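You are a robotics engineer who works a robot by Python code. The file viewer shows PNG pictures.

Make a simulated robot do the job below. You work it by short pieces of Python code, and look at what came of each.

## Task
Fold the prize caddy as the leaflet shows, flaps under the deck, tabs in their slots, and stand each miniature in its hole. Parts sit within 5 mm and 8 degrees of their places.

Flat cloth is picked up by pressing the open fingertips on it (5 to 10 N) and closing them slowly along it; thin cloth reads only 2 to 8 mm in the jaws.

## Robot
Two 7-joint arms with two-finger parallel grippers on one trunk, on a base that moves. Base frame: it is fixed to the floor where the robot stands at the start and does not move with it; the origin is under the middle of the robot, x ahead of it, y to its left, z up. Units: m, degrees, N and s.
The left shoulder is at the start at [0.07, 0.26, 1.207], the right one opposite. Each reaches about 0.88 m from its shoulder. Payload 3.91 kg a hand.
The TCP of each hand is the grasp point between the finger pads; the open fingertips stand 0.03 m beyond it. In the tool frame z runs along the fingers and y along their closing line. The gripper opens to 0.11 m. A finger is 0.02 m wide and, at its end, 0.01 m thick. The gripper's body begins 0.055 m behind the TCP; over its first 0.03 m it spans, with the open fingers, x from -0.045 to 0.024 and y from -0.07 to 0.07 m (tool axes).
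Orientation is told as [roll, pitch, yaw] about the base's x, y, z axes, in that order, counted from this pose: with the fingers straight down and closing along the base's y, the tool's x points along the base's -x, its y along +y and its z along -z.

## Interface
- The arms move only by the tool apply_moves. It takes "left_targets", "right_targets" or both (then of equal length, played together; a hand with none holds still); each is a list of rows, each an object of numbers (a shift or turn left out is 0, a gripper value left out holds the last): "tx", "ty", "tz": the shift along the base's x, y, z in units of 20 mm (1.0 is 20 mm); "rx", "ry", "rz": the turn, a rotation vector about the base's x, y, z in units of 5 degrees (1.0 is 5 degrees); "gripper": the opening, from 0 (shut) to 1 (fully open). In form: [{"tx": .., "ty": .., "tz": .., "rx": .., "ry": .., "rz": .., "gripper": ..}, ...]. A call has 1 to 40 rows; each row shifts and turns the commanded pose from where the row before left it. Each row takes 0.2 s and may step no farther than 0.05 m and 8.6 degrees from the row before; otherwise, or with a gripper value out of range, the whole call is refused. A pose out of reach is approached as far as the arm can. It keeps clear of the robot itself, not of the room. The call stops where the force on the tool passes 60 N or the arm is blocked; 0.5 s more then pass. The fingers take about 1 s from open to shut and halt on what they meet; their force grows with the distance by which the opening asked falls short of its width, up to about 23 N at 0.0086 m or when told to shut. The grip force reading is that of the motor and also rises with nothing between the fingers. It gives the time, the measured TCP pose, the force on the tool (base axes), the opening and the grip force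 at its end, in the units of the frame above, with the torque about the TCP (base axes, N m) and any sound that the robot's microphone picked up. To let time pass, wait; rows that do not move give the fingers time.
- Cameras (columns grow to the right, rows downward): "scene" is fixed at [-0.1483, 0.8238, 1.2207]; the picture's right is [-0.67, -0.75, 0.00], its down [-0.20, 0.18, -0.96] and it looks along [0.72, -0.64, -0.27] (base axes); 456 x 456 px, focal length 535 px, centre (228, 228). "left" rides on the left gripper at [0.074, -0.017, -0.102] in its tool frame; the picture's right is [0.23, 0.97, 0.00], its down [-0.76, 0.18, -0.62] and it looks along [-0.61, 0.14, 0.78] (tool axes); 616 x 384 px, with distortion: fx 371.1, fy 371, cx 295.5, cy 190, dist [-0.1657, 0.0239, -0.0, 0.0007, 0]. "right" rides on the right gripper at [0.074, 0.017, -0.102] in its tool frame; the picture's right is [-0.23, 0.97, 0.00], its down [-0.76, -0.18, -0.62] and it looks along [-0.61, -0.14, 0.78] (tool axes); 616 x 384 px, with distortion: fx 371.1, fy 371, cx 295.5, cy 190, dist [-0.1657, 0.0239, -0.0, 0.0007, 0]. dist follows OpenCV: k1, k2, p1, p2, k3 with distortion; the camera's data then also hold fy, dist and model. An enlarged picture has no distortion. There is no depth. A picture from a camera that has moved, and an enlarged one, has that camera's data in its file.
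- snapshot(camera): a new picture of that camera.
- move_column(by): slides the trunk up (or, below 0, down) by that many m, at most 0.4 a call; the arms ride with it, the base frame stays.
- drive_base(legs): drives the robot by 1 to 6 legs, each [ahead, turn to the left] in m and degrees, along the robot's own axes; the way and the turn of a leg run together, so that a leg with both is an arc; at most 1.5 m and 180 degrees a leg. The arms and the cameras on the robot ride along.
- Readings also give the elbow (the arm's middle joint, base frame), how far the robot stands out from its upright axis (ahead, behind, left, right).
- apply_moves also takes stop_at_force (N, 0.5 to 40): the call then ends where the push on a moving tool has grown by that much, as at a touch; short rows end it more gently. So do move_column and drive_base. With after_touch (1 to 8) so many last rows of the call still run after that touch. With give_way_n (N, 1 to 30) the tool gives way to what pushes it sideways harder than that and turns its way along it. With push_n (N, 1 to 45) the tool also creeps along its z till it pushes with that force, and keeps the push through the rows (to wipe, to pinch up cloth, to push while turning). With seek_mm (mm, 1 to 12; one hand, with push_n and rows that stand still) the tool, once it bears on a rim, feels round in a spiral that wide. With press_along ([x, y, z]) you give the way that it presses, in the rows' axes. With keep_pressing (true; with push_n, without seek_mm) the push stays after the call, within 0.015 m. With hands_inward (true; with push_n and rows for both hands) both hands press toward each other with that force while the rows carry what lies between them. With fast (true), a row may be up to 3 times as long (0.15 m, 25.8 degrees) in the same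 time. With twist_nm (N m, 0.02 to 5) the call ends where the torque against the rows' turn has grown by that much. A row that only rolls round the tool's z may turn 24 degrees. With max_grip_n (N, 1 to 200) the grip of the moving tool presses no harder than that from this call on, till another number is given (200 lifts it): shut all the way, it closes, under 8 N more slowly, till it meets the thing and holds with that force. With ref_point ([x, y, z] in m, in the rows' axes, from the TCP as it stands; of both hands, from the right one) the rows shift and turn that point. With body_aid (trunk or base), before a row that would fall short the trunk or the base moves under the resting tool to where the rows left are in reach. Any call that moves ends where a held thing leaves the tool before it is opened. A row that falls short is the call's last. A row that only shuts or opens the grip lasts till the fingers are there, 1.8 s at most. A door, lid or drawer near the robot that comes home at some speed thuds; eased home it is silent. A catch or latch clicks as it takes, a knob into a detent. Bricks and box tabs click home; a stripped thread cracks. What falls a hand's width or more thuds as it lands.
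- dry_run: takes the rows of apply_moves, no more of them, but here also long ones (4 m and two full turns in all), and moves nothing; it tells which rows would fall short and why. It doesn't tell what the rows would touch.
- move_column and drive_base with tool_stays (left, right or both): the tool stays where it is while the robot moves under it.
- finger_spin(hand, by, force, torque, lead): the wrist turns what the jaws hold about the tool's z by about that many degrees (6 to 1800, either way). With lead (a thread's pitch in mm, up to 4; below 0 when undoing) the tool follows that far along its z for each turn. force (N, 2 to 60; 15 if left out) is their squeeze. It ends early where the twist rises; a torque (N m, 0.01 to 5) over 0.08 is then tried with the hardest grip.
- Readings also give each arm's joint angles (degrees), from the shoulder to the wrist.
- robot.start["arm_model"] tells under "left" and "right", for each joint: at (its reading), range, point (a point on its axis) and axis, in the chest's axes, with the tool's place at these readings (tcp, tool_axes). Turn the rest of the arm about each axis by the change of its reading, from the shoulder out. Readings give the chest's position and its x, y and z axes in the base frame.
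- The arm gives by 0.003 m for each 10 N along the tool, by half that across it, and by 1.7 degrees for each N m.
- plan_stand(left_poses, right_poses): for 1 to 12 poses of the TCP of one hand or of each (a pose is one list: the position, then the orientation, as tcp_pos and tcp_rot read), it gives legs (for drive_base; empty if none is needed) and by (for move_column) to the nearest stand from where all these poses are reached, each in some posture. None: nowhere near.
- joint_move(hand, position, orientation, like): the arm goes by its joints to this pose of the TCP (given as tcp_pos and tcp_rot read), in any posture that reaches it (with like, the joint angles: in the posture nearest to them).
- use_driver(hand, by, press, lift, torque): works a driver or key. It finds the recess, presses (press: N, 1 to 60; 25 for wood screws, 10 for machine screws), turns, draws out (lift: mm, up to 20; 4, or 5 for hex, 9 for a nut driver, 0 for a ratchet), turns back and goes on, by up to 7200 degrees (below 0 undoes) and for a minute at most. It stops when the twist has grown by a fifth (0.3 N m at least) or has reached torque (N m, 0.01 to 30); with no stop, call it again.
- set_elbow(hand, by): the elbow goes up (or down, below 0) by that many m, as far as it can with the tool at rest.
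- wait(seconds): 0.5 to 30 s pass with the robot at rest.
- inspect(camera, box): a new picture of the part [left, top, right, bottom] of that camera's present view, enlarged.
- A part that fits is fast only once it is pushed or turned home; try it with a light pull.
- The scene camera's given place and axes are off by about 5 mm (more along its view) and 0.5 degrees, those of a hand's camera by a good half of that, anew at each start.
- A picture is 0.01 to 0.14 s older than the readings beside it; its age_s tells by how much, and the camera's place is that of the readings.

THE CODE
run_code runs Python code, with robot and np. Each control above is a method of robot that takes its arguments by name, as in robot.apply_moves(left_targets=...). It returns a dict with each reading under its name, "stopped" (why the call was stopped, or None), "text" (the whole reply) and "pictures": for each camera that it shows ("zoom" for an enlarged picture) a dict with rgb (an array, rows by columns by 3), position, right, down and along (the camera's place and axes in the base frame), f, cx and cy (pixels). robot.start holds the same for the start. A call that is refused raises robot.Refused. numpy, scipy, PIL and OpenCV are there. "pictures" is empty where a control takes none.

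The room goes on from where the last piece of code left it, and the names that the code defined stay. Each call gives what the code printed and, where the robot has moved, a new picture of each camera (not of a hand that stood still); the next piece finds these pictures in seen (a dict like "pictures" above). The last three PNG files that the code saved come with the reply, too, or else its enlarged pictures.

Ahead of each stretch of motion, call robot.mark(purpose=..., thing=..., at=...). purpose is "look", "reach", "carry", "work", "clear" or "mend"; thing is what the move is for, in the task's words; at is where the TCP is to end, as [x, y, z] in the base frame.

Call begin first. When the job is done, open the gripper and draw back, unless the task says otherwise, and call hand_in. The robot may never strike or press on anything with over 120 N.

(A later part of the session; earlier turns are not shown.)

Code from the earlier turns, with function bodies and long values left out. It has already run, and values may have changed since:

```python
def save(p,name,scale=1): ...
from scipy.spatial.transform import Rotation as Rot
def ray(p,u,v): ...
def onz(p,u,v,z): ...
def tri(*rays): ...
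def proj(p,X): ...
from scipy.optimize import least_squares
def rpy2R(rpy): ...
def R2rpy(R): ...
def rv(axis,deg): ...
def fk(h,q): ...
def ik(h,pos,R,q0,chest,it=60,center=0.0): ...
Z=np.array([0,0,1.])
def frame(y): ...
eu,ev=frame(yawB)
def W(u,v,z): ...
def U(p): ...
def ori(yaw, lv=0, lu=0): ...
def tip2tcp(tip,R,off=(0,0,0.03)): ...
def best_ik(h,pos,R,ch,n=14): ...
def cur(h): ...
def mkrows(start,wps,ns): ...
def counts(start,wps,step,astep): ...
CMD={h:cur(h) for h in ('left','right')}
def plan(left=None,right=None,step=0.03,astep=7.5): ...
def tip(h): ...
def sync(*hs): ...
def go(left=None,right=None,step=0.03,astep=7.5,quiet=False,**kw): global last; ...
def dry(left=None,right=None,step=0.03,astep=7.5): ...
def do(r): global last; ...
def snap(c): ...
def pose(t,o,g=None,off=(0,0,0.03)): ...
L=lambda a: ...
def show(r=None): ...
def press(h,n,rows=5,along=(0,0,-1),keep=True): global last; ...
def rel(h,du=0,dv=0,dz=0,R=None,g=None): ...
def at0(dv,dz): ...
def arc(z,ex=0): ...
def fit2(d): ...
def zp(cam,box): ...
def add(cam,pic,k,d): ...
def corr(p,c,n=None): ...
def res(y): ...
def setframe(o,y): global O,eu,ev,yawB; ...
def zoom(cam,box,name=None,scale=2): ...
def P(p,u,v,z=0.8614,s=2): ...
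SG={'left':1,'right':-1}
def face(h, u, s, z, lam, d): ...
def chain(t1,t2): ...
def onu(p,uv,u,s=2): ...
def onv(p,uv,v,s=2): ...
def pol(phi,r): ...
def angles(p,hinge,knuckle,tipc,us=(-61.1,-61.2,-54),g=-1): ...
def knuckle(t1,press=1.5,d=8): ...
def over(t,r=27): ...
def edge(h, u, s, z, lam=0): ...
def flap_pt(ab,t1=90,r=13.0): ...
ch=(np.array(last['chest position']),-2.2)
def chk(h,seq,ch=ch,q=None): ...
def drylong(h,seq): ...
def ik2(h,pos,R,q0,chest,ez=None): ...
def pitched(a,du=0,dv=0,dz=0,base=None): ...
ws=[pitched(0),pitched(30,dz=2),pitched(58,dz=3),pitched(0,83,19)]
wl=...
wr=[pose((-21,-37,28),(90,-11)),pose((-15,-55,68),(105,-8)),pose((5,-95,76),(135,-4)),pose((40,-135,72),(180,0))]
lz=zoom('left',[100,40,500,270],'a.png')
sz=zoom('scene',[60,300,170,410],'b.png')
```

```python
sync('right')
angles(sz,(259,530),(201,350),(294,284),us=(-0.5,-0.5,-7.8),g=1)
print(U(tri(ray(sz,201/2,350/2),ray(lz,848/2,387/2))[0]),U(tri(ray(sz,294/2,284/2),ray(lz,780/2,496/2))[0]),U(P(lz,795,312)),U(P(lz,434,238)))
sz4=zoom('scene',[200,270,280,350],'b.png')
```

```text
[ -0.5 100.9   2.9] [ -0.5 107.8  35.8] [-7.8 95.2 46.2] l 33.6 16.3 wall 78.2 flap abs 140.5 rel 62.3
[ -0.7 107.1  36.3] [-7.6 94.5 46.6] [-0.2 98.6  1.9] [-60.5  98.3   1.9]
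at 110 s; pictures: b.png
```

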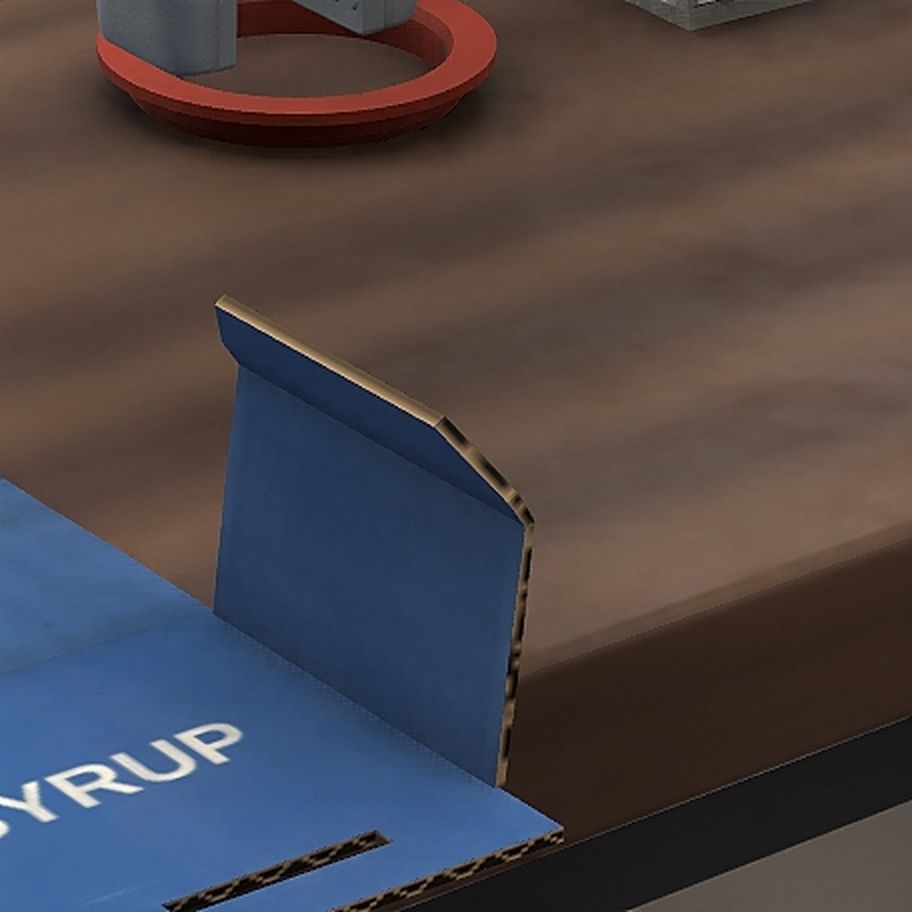

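```python
angles(sz4,(502,789),(528,522),(438,421))
robot.mark(purpose='reach',thing='left end wall of the caddy',at=L(CMD['left'][0]))
go(left=[rel('left',g=0.0)],max_grip_n=15)
def pad(h,u,s_in,z,g):
    # inner pad's bottom edge at s_in, opening g mm
    return pose((u,SG[h]*(s_in+g/2),z),(180,0),g/110)
robot.mark(purpose='reach',thing='right flap of the caddy',at=L(pad('right',-24,101.5,54,19.5)[0]))
go(right=[pad('right',-12,108,60,19.5)[:2],pad('right',-24,101.5,54,19.5)[:2]],step=0.02)
sz4=zoom('scene',[200,260,280,340],'b.png')
rz=zoom('right',[190,60,400,220],'a.png')
```

```text
[-61.1 -99.8   2.5] [ -61.2 -103.3   37.6] [-54.  -94.8  50.5] l 35.3 15.4 wall 84.3 flap abs 123.4 rel 39.1
t 110.9 ['left_mean force: [-0.01, 0.04, 0.19]', 'right_mean force: [-0.04, 0.28, -0.15]']
  left tip [-31.3 103.1  22.6] rot [-0.2, -0.1, -95.4] Fuvz [ 0.3 -0.3  0.2] T [-0.02, -0.04, 0.03] open 0.0599 13.7 cmd-meas [ 0.2 -1.1 -0.6] q [  83   15 -121  122  -65  -23  101]
  right tip [  39.9 -135.7   64.1] rot [-0.1, 0.3, 174.1] Fuvz [-0.3 -0.3  0.1] T [-0.04, 0.01, 0.0] open 0.0194 0.0 cmd-meas [ 0.2 -0.2 -0.2] q [  94    9 -124  116  -57  -10   16]
t 112.1 []
  left tip [-31.4 103.7  22.3] rot [-0.2, -0.2, -95.4] Fuvz [-0.1 -0.3 -1.1] T [-0.02, -0.01, 0.0] open 0.0599 13.9 cmd-meas [ 0.3 -1.8 -0.3] q [  83   15 -121  123  -65  -22  102]
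  right tip [ -25.5 -109.1   52.6] rot [0.0, -0.3, 174.5] Fuvz [ 0.1 -0.6 -0.4] T [-0.01, -0.02, 0.03] open 0.0194 0.1 cmd-meas [ 1.3 -2.1  1.4] q [  92    2 -124  122  -59  -16   29]
at 112 s; pictures: scene, right, left, b.png, a.png
```

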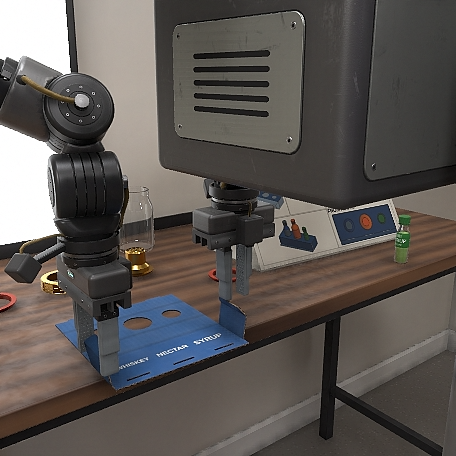

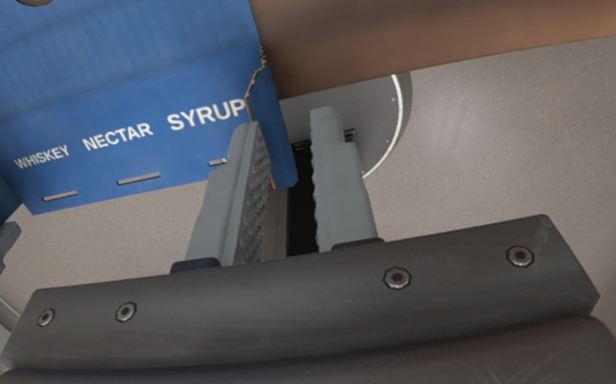

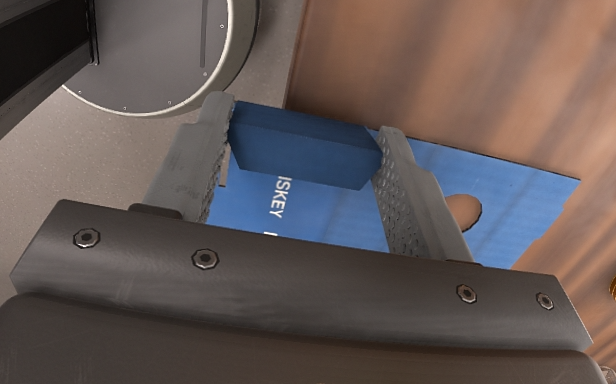

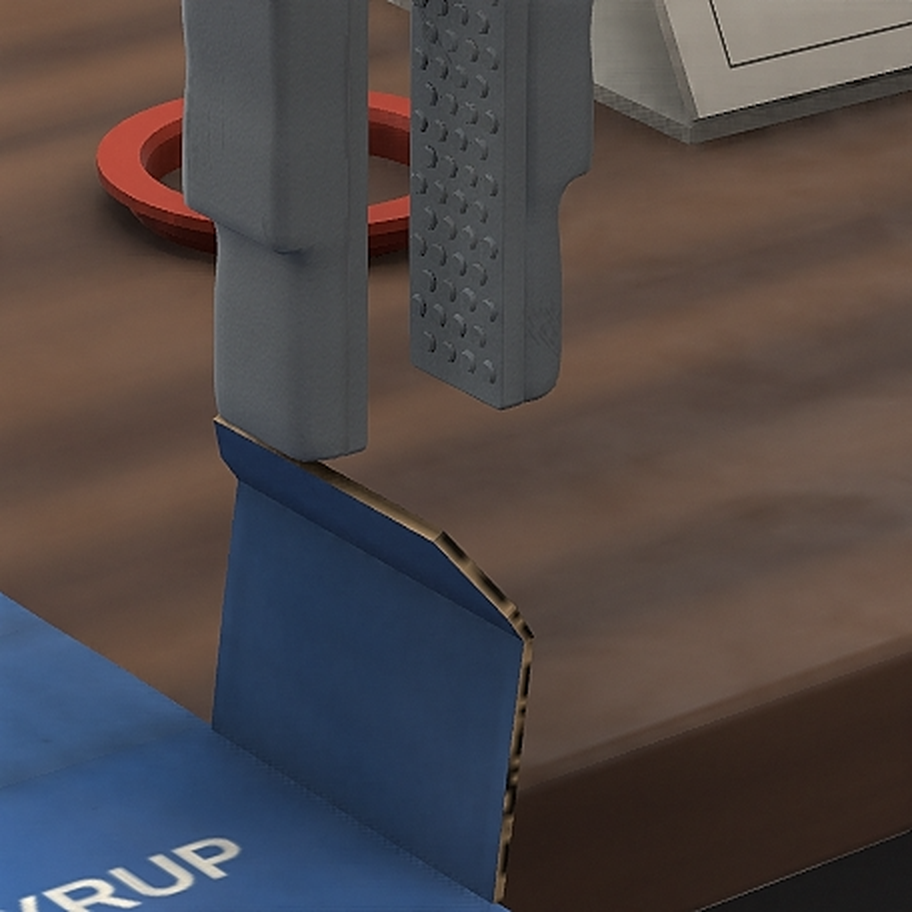

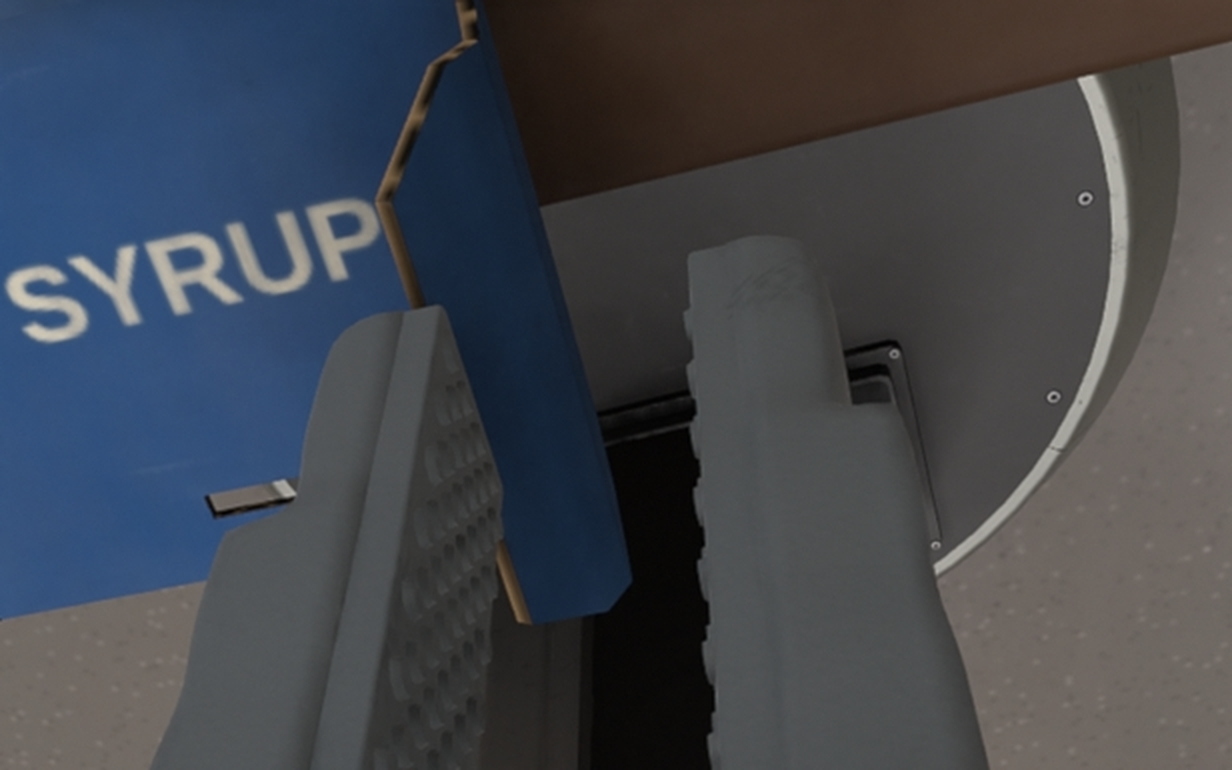

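```python
CMD['right']=(CMD['right'][0]+(ev*2.5-Z*0.7)/1000,CMD['right'][1])
robot.mark(purpose='work',thing='right flap of the caddy (fold it in)',at=L(pad('right',-24,90,27,11)[0]))
ws=[pad('right',-24,s,z,g) for s,z,g in ((99.6,51.3,19.5),(93,46.2,19.5),(89,41.3,19.5),(88,37,19.5),(87.3,32.8,19.5),(87.5,30,14))]
go(right=ws,step=0.004)
sz4=zoom('scene',[200,270,280,350],'b.png')
rz=zoom('right',[190,60,400,220],'a.png')
```

```text
t 114.9 []
  left tip [-31.6 103.2  22.1] rot [-0.2, -0.2, -95.4] Fuvz [ 0.8 -1.1 -0.2] T [-0.02, 0.0, 0.02] open 0.0599 13.7 cmd-meas [ 0.5 -1.3 -0.1] q [  83   15 -121  123  -65  -23  101]
  right tip [-24.7 -97.3  31. ] rot [-0.1, -0.3, 174.5] Fuvz [-0.   0.3  2. ] T [-0.03, 0.01, 0.03] open 0.0138 0.6 cmd-meas [ 0.5  2.9 -1. ] q [  89    0 -125  118  -58  -16   27]
at 115 s; pictures: scene, right, b.png, a.png
```

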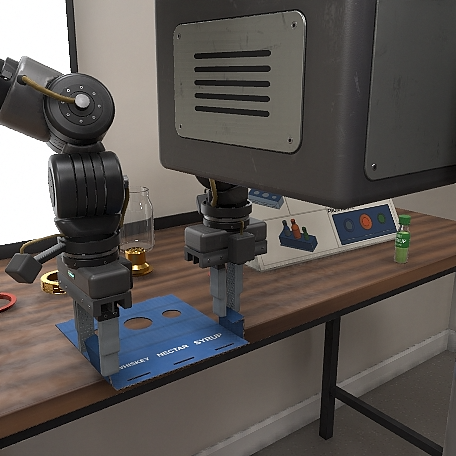

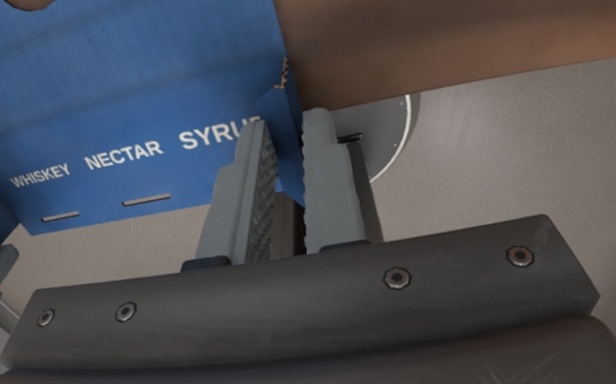

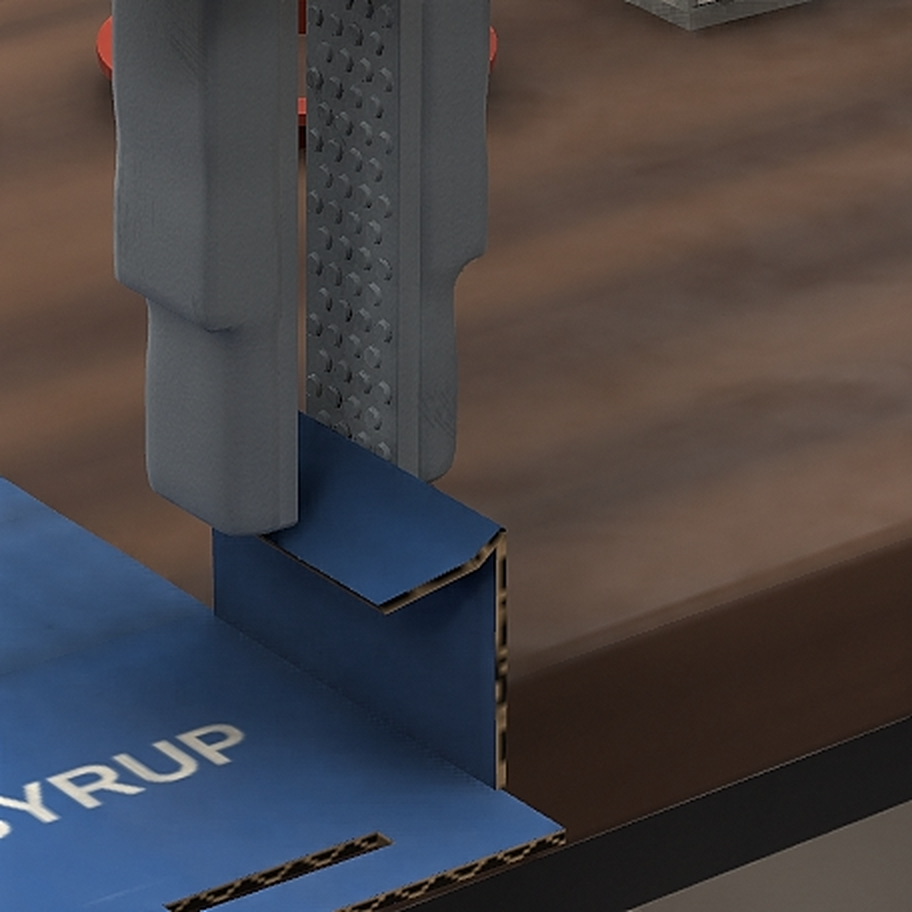

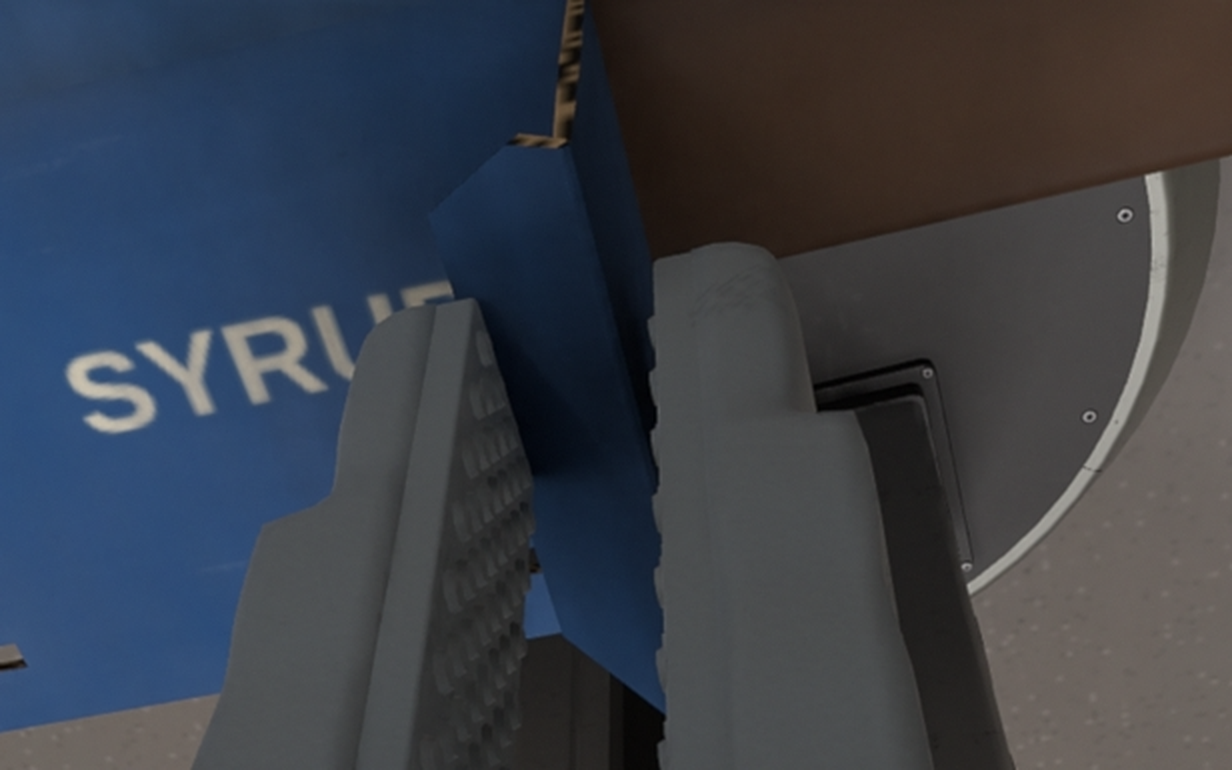

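```python
go(right=[pad('right',-24,90.8,28,10),pad('right',-24,91,26,10)],step=0.004)
sz4=zoom('scene',[200,270,280,350],'a.png')
robot.mark(purpose='clear',thing='right flap of the caddy',at=L(pose((60,-135,95),(180,0))[0]))
ws=[pad('right',-24,87,31,19.5),pad('right',-24,85,38,19.5),pad('right',-24,86,48,19.5),pad('right',-18,92,64,19.5),pose((60,-135,95),(180,0))]
go(right=ws,step=[0.003,0.004,0.006,0.012,0.025])
sz5=zoom('scene',[200,270,280,350],'b.png')
```

```text
t 115.8 []
  left tip [-31.5 103.2  22.1] rot [-0.2, -0.2, -95.4] Fuvz [ 1.  -0.8 -0.6] T [-0.03, -0.03, 0.02] open 0.0599 13.5 cmd-meas [ 0.4 -1.3 -0.1] q [  83   15 -121  123  -65  -23  101]
  right tip [-25.5 -98.9  25.9] rot [-0.1, -0.3, 174.5] Fuvz [-0.8  0.7  0.1] T [-0.03, -0.03, 0.02] open 0.0098 0.9 cmd-meas [1.3 3.  0.1] q [  88    0 -126  118  -58  -17   26]
t 118.7 []
  left tip [-31.  102.6  22.2] rot [-0.2, -0.1, -95.4] Fuvz [ 0.6 -0.3  0.2] T [0.02, 0.01, 0.0] open 0.0599 13.7 cmd-meas [-0.1 -0.7 -0.2] q [  83   15 -121  122  -65  -23  101]
  right tip [  59.2 -136.7   95. ] rot [-0.2, -0.5, 174.5] Fuvz [0.1 0.4 0.1] T [0.02, 0.0, -0.02] open 0.0198 0.2 cmd-meas [0.5 1.8 0. ] q [  98   11 -123  114  -58   -4   13]
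at 119 s; pictures: scene, right, a.png, b.png
```

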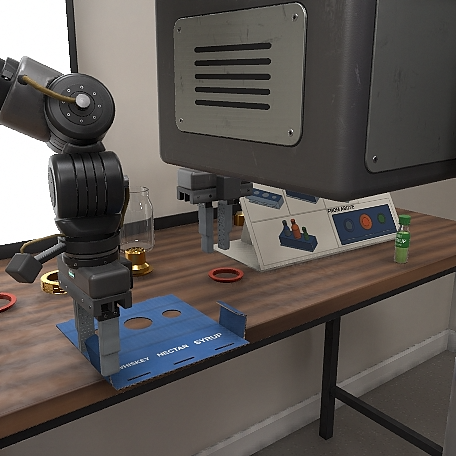

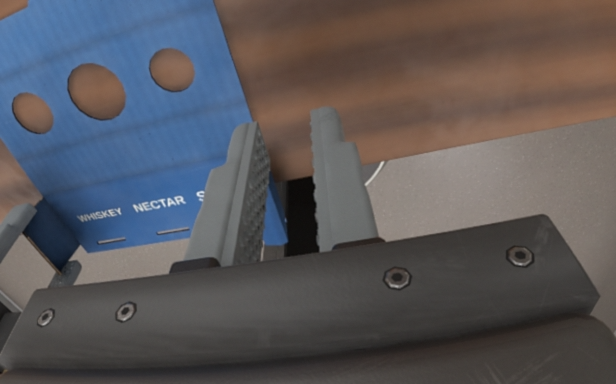

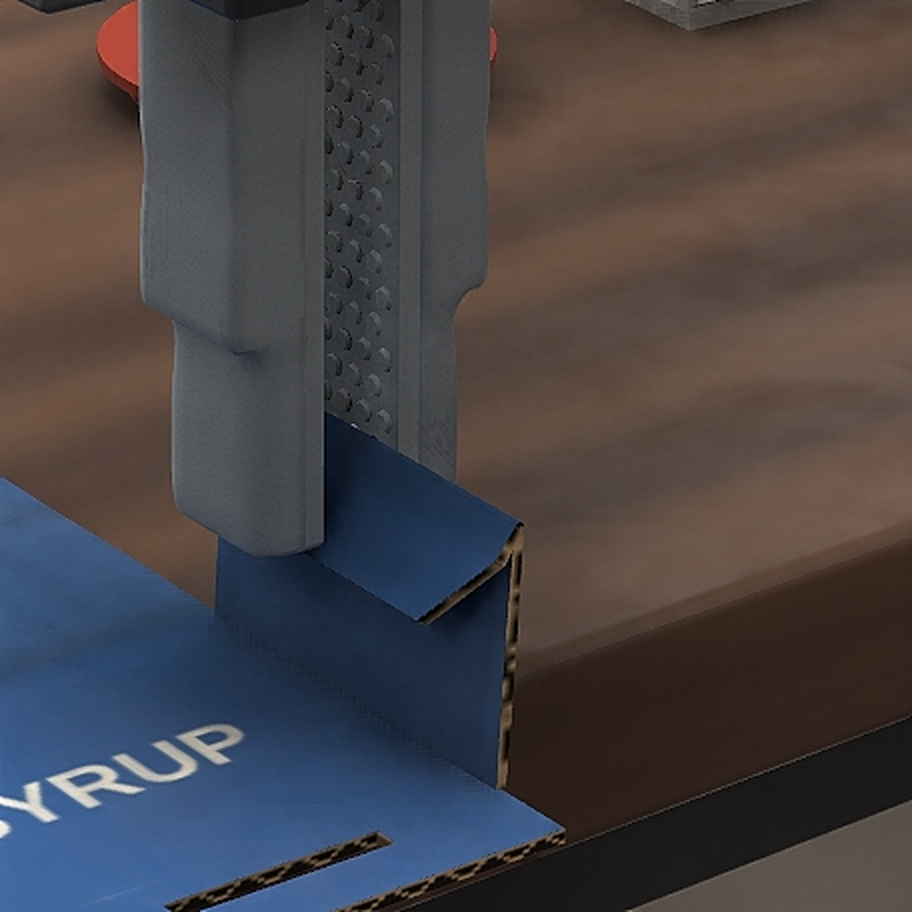

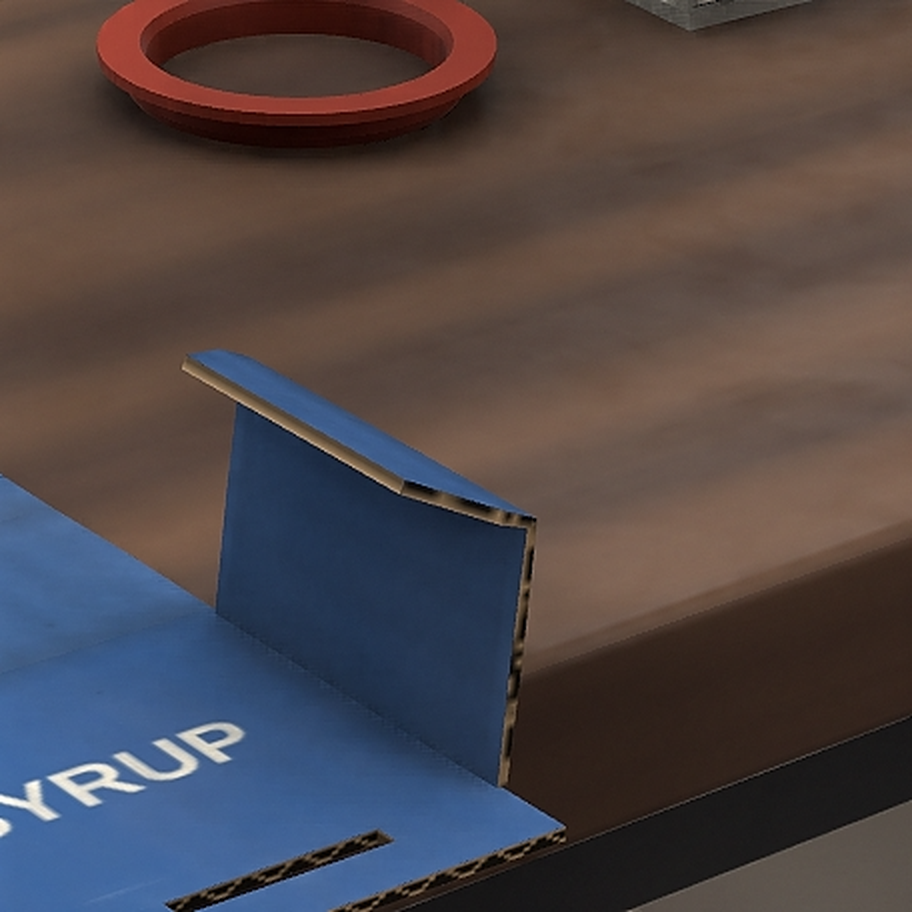

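```python
angles(sz5,(504,788),(532,522),(402,486))
B0=CMD['left']
robot.mark(purpose='work',thing='back wall of the caddy (break in its crease)',at=L(pitched(58,base=B0)[0]))
ws=[pitched(a,du=a*0.5,dz=z,base=B0) for a,z in ((6,1),(12,1.5),(19,2),(26,2),(33,2),(40,2),(47,2),(53,2),(58,2))]
go(left=ws+[ws[-1]]*2,step=0.02,astep=8)
sz=zoom('scene',[50,230,250,430],'b.png')
```

```text
[ -61.1 -100.2    2.6] [ -61.2 -103.9   37.4] [-54.  -89.4  43.4] l 35.0 15.7 wall 83.9 flap abs 157.5 rel 73.6
t 120.9 ['left hand out of reach, approached as far as the arm can: row 9 (row 9: joint 3 at its end (1 is at the shoulder); short by 0.007 m and 5.0 degrees)']
  left tip [ 23.8 101.3  42.3] rot [-51.5, -0.4, -95.1] Fuvz [-0.5 -0.7  3.2] T [-0.07, -0.08, -0.03] open 0.0599 13.2 cmd-meas [ 8.5  0.3 -4.7] q [  81   -8 -146   51  -77   68   42]
  right tip [  59.8 -137.    96. ] rot [-0.2, -0.4, 174.5] Fuvz [-0.3 -0.8  0.1] T [-0.03, 0.02, 0.0] open 0.0198 0.0 cmd-meas [-0.   2.1 -1. ] q [  99   11 -123  115  -58   -4   13]
at 121 s; pictures: scene, left, b.png
```

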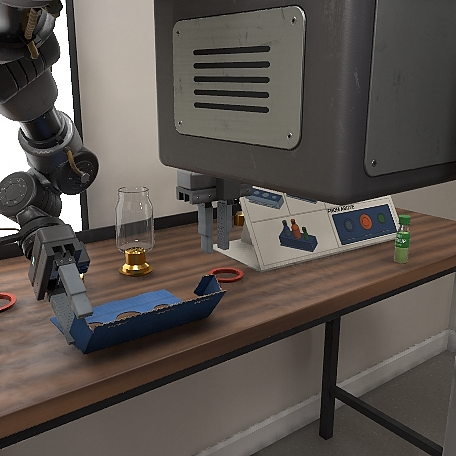

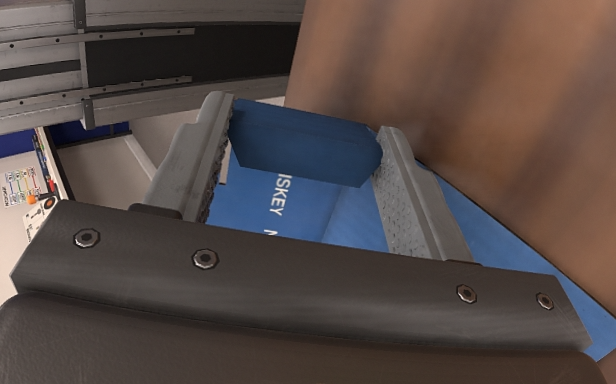

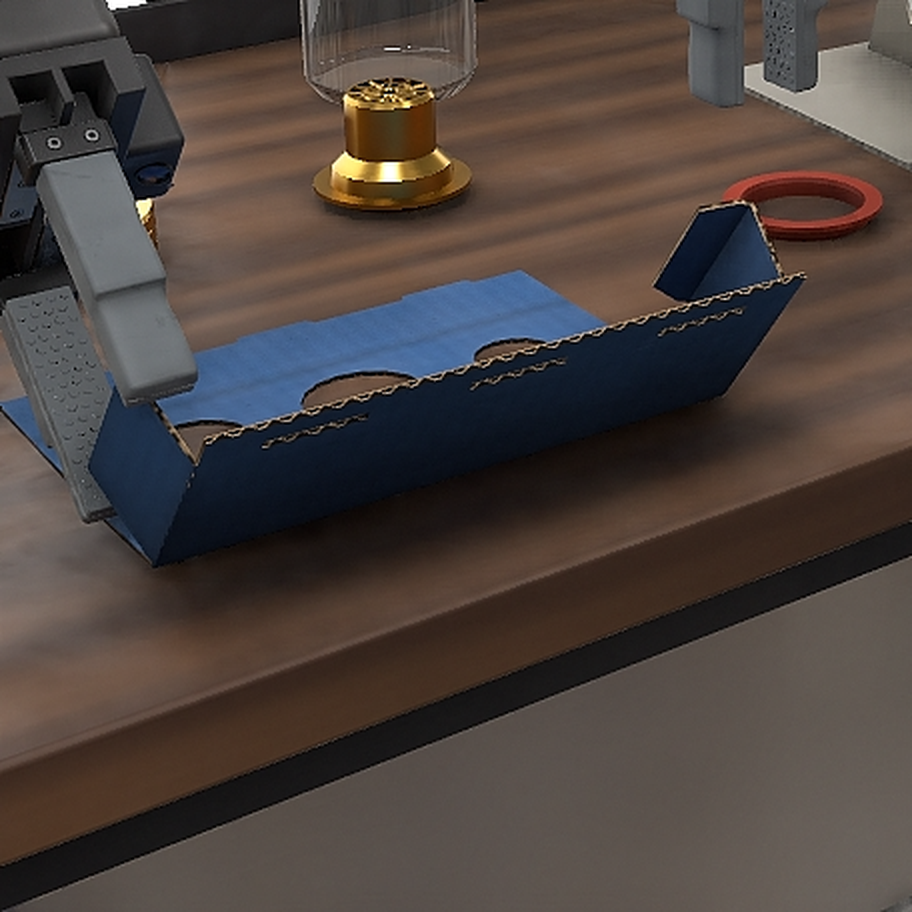

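```python
sync('left')
robot.mark(purpose='carry',thing='prize caddy',at=L(pitched(0,83,19,base=B0)[0]))
go(left=[pitched(40,34,4,4,base=B0),pitched(24,52,10,6,base=B0)],step=0.02,astep=8)
```

```text
t 122.0 []
  left tip [ 30.3 112.7  37.4] rot [-24.3, 0.0, -95.8] Fuvz [-0.1 -0.5 -0.1] T [-0.01, 0.01, 0.02] open 0.0599 13.3 cmd-meas [ 1.7 -0.7  1.5] q [  86   13 -119   90  -67   19   73]
  right tip [  59.5 -136.5   96.2] rot [-0.2, -0.4, 174.5] Fuvz [ 0.   0.8 -0.7] T [-0.05, 0.01, -0.01] open 0.0198 0.1 cmd-meas [ 0.3  1.7 -1.2] q [  99   11 -123  115  -58   -4   13]
at 122 s; pictures: scene, left
```

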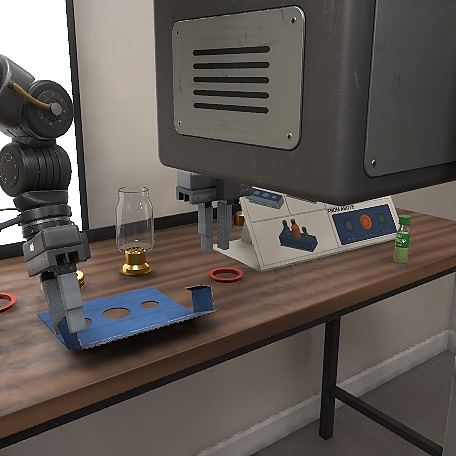

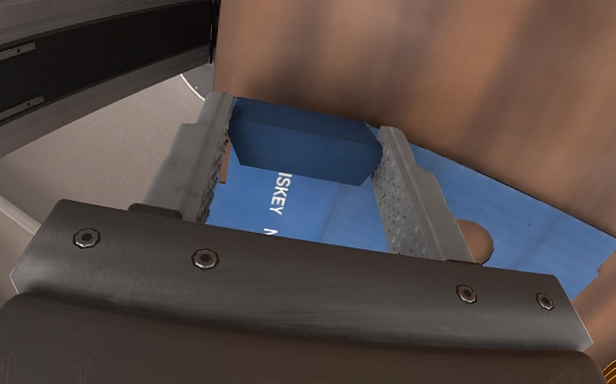

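```python
sync('left')
go(left=[pitched(10,71,16,3.5,base=B0),pitched(0,83,19,0.5,base=B0)],step=0.015,astep=7)
robot.mark(purpose='clear',thing='left end wall of the caddy',at=L(rel('left',dz=35)[0]))
go(left=[rel('left',g=0.68)],max_grip_n=200,quiet=True)
go(left=[rel('left',dz=36,dv=-6)],step=0.015)
sa2=zoom('scene',[20,270,150,400],'a.png')
sb2=zoom('scene',[110,240,240,370],'b.png')
```

```text
t 123.5 []
  left tip [ 52.4 121.6  23.5] rot [0.1, 0.1, -95.2] Fuvz [-0.3  0.4 -0.1] T [0.0, 0.0, -0.01] open 0.0599 13.1 cmd-meas [-0.4 -0.6 -1. ] q [  86   18 -121  108  -61  -13   85]
  right tip [  59.3 -136.1   95.2] rot [-0.2, -0.4, 174.5] Fuvz [ 0.4 -0.3 -0.4] T [-0.03, -0.02, -0.03] open 0.0198 0.0 cmd-meas [ 0.5  1.2 -0.2] q [  99   11 -123  115  -58   -4   13]
t 125.0 []
  left tip [ 53.7 115.1  58.6] rot [0.1, 0.1, -95.2] Fuvz [ 0.1  0.  -0.3] T [0.03, 0.0, -0.02] open 0.075 0.0 cmd-meas [-1.6 -0.1 -0.1] q [  90   18 -118  112  -64  -10   88]
  right tip [  59.4 -136.1   95.1] rot [-0.2, -0.4, 174.5] Fuvz [-0.5  0.6 -0.4] T [-0.04, 0.0, -0.02] open 0.0198 0.0 cmd-meas [ 0.4  1.2 -0.1] q [  99   11 -123  115  -58   -4   13]
at 125 s; pictures: scene, left, a.png, b.png
```

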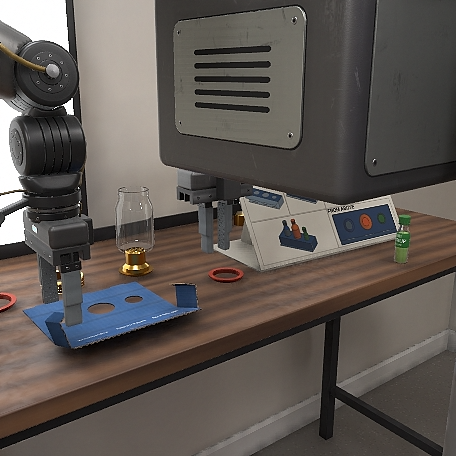

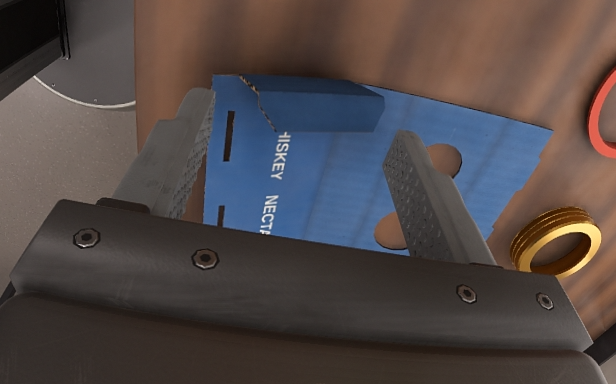

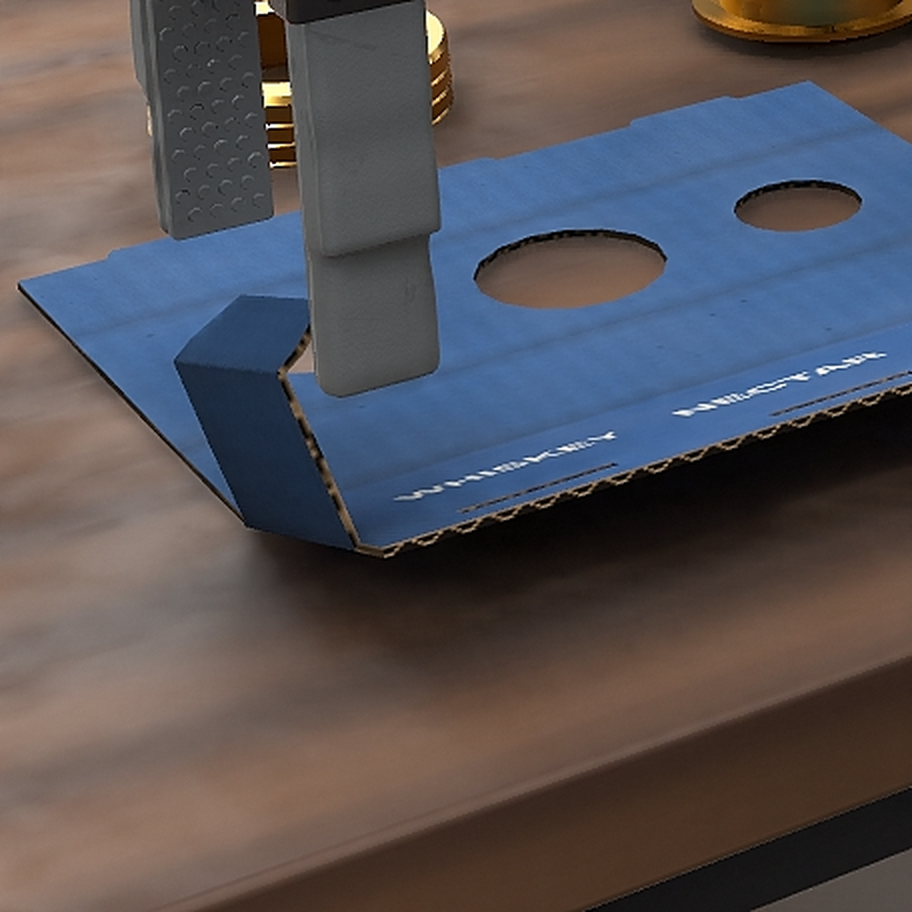

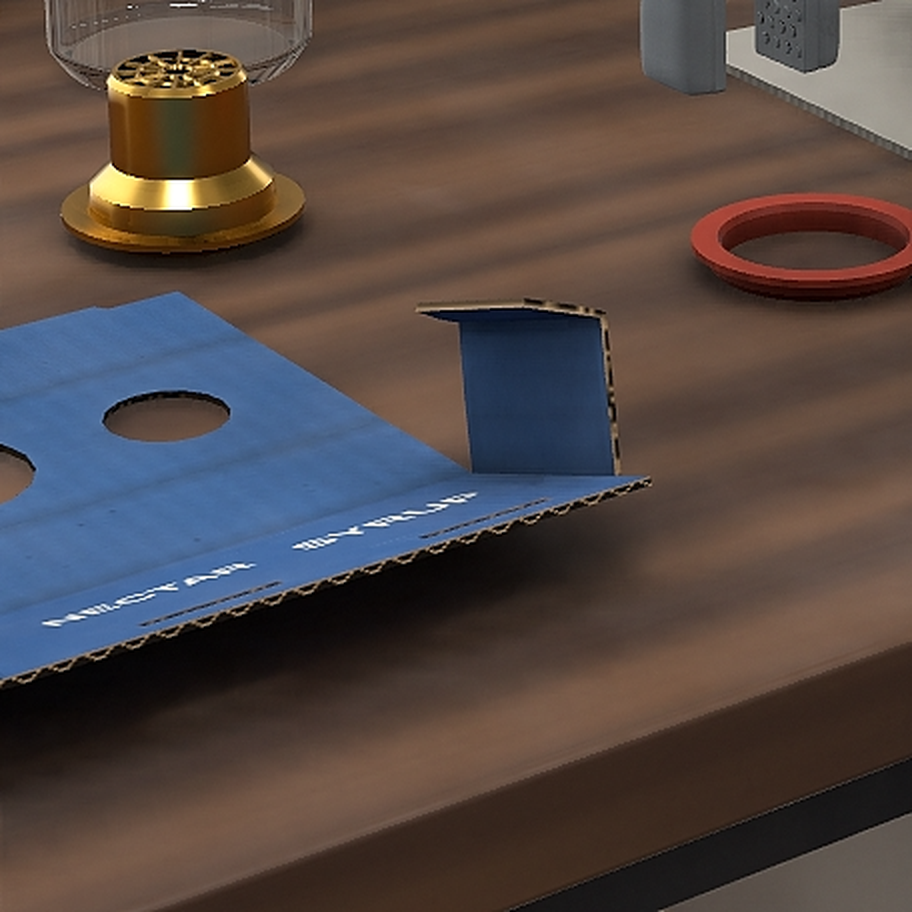

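```python
setframe(*fit2({'farL':P(sa2,17,283),'c1L':P(sa2,246,522),'farR':P(sb2,180,292),'c1R':P(sb2,472,473)}))
sync()
def Apose(c,v,z,lu=-28,lv=3,g=None): return pose((c,v,z),(-180,lv,lu),g,off=(-0.01,0,0.03))
def Bpose(u,z,lu=0,d=0,v=-75,g=None,lv=0): return pose((u,v,z),(180,lv,lu),g,off=(-0.01,0,0.03-d/1000))
def dryw(**k): print(robot.dry_run(**{h+'_targets':mkrows(CMD[h],w,[1]*len(w)) for h,w in k.items()})['text'])
wl=[pose((-40,85,72),(-120,0,-8)),Apose(-54,45,35),Apose(-57,45,2),Apose(-57,45,2),Apose(-57,45,2),Apose(-57,45,2),Apose(-110,55,95),pose((-80,65,100),(-135,0,-10)),pose((-40,60,50),(-90,0,0))]
wr=[Bpose(70,90,-5,v=-110),Bpose(140,70,-14),Bpose(142,20,-14),Bpose(90,85,-10),Bpose(0,91,-3),Bpose(-37,77,0),Bpose(-37,77,0),Bpose(-45,45,0),Bpose(-45,45,0)]
dryw(left=wl,right=wr)
print(U([0.688,0.315,0.86]),U([0.709,0.454,0.86]))
```

```text
fit [0.5067 0.4555] -3.6214632881239623 res [0.7 1.4 1.6 0.9]
every row is in reach
[ 189.8 -128.8    0.5] [202.   11.3   0.5]
at 125 s; pictures: scene
```

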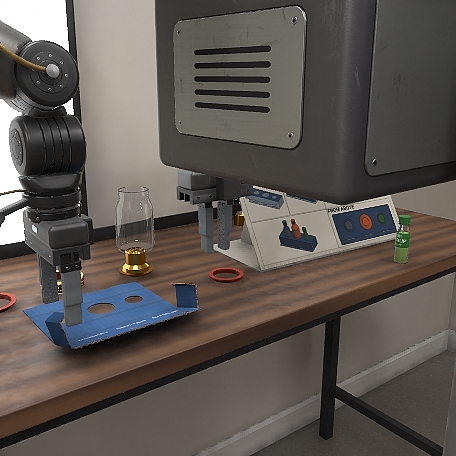

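```python
robot.mark(purpose='reach',thing='prize caddy floor (hold it down) and back wall',at=L(Apose(-57,45,2)[0]))
wl=[pose((-32,92,74),(-92,0,0)),pose((-40,66,72),(-135,2,-14),0.18),Apose(-52,45,42,g=0.18),Apose(-53,45,22)]
wr=[Bpose(0,93,-2,v=-148),Bpose(85,82,-9,v=-105),Bpose(146,55,-14),Bpose(150,40,-14)]
go(left=wl,right=wr,step=0.022,astep=8,quiet=True)
robot.mark(purpose='work',thing='prize caddy floor (hold it down)',at=L(Apose(-57,45,2)[0]))
go(left=[Apose(-55.5,45,10),Apose(-56.5,45,-6)],step=0.004,stop_at_force=3)
press('left',22,rows=4)
sa2=zoom('scene',[10,230,250,400],'a.png')
```

```text
t 130.7 ["stopped in row 8 (left hand): the force on the tool changed by as much as was asked; the commanded pose now lies on the row's line, as far along as the tool got"]
  left tip [-47.9  44.2   8.2] rot [3.0, 28.2, 176.4] Fuvz [-0.9 -0.5  1.3] T [0.02, 0.01, -0.01] open 0.0195 0.1 cmd-meas [-0.  0.  0.] q [  82   -1 -134  120  -67  -54   32]
  right tip [159.  -76.1  42.9] rot [0.3, 13.9, 176.4] Fuvz [-0.4  0.1 -0.2] T [0.01, 0.02, -0.01] open 0.0198 0.0 cmd-meas [ 0.6  1.  -0.5] q [  88   -4 -122   67  -56   -4  -14]
t 131.6 ['left_mean force: [-1.42, 0.4, 16.29]', 'left_still pressing with: 22', 'right_mean force: [-0.17, 0.07, -0.02]']
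  left tip [-47.6  44.6   7. ] rot [2.5, 28.7, 176.1] Fuvz [-2.2  0.2 20.7] T [0.21, -0.09, 0.02] open 0.0195 0.0 cmd-meas [-0.  0. -0.] q [  82   -1 -134  119  -68  -54   32]
  right tip [157.6 -76.2  42.8] rot [0.3, 14.0, 176.4] Fuvz [ 0.7 -0.1  0.3] T [-0.01, 0.01, -0.01] open 0.0198 0.1 cmd-meas [ 2.1  1.1 -0.4] q [  88   -4 -123   67  -56   -4  -14]
at 132 s; pictures: scene, right, left, a.png
```

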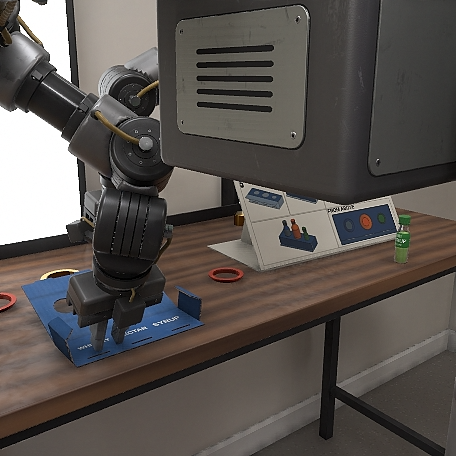

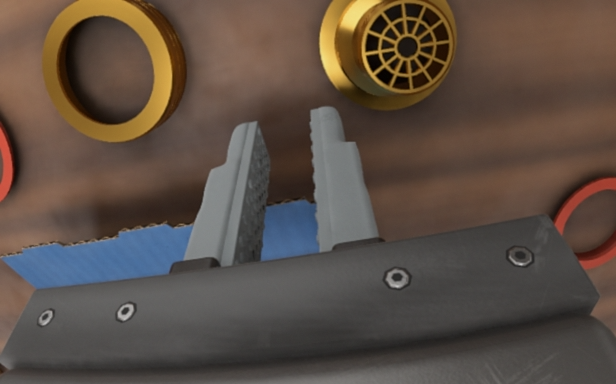

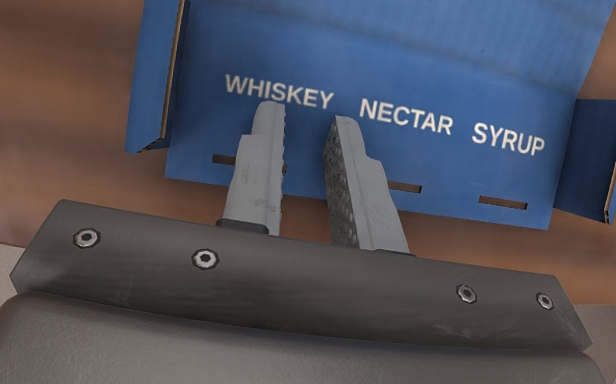

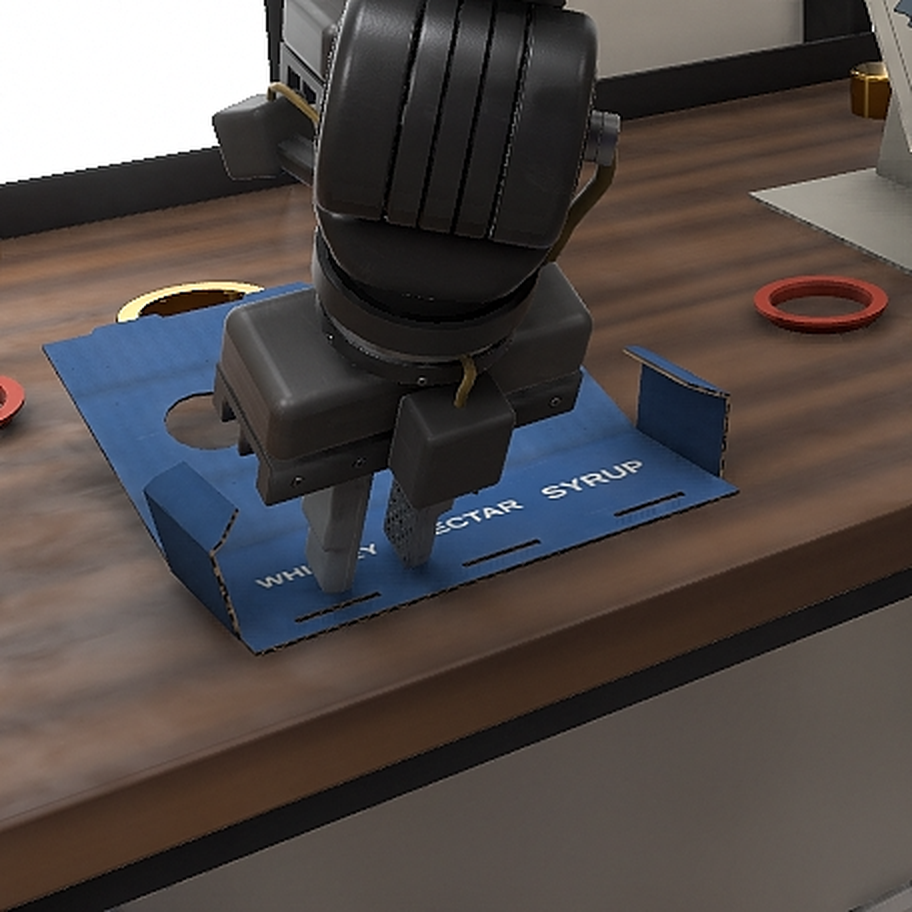

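```python
s1=zoom('scene',[15,275,115,375],'a.png')
s2=zoom('scene',[130,260,220,350],'b.png')
lz=zoom('left',[90,0,616,260],'c.png')
```

```text
at 132 s; pictures: a.png, b.png, c.png
```

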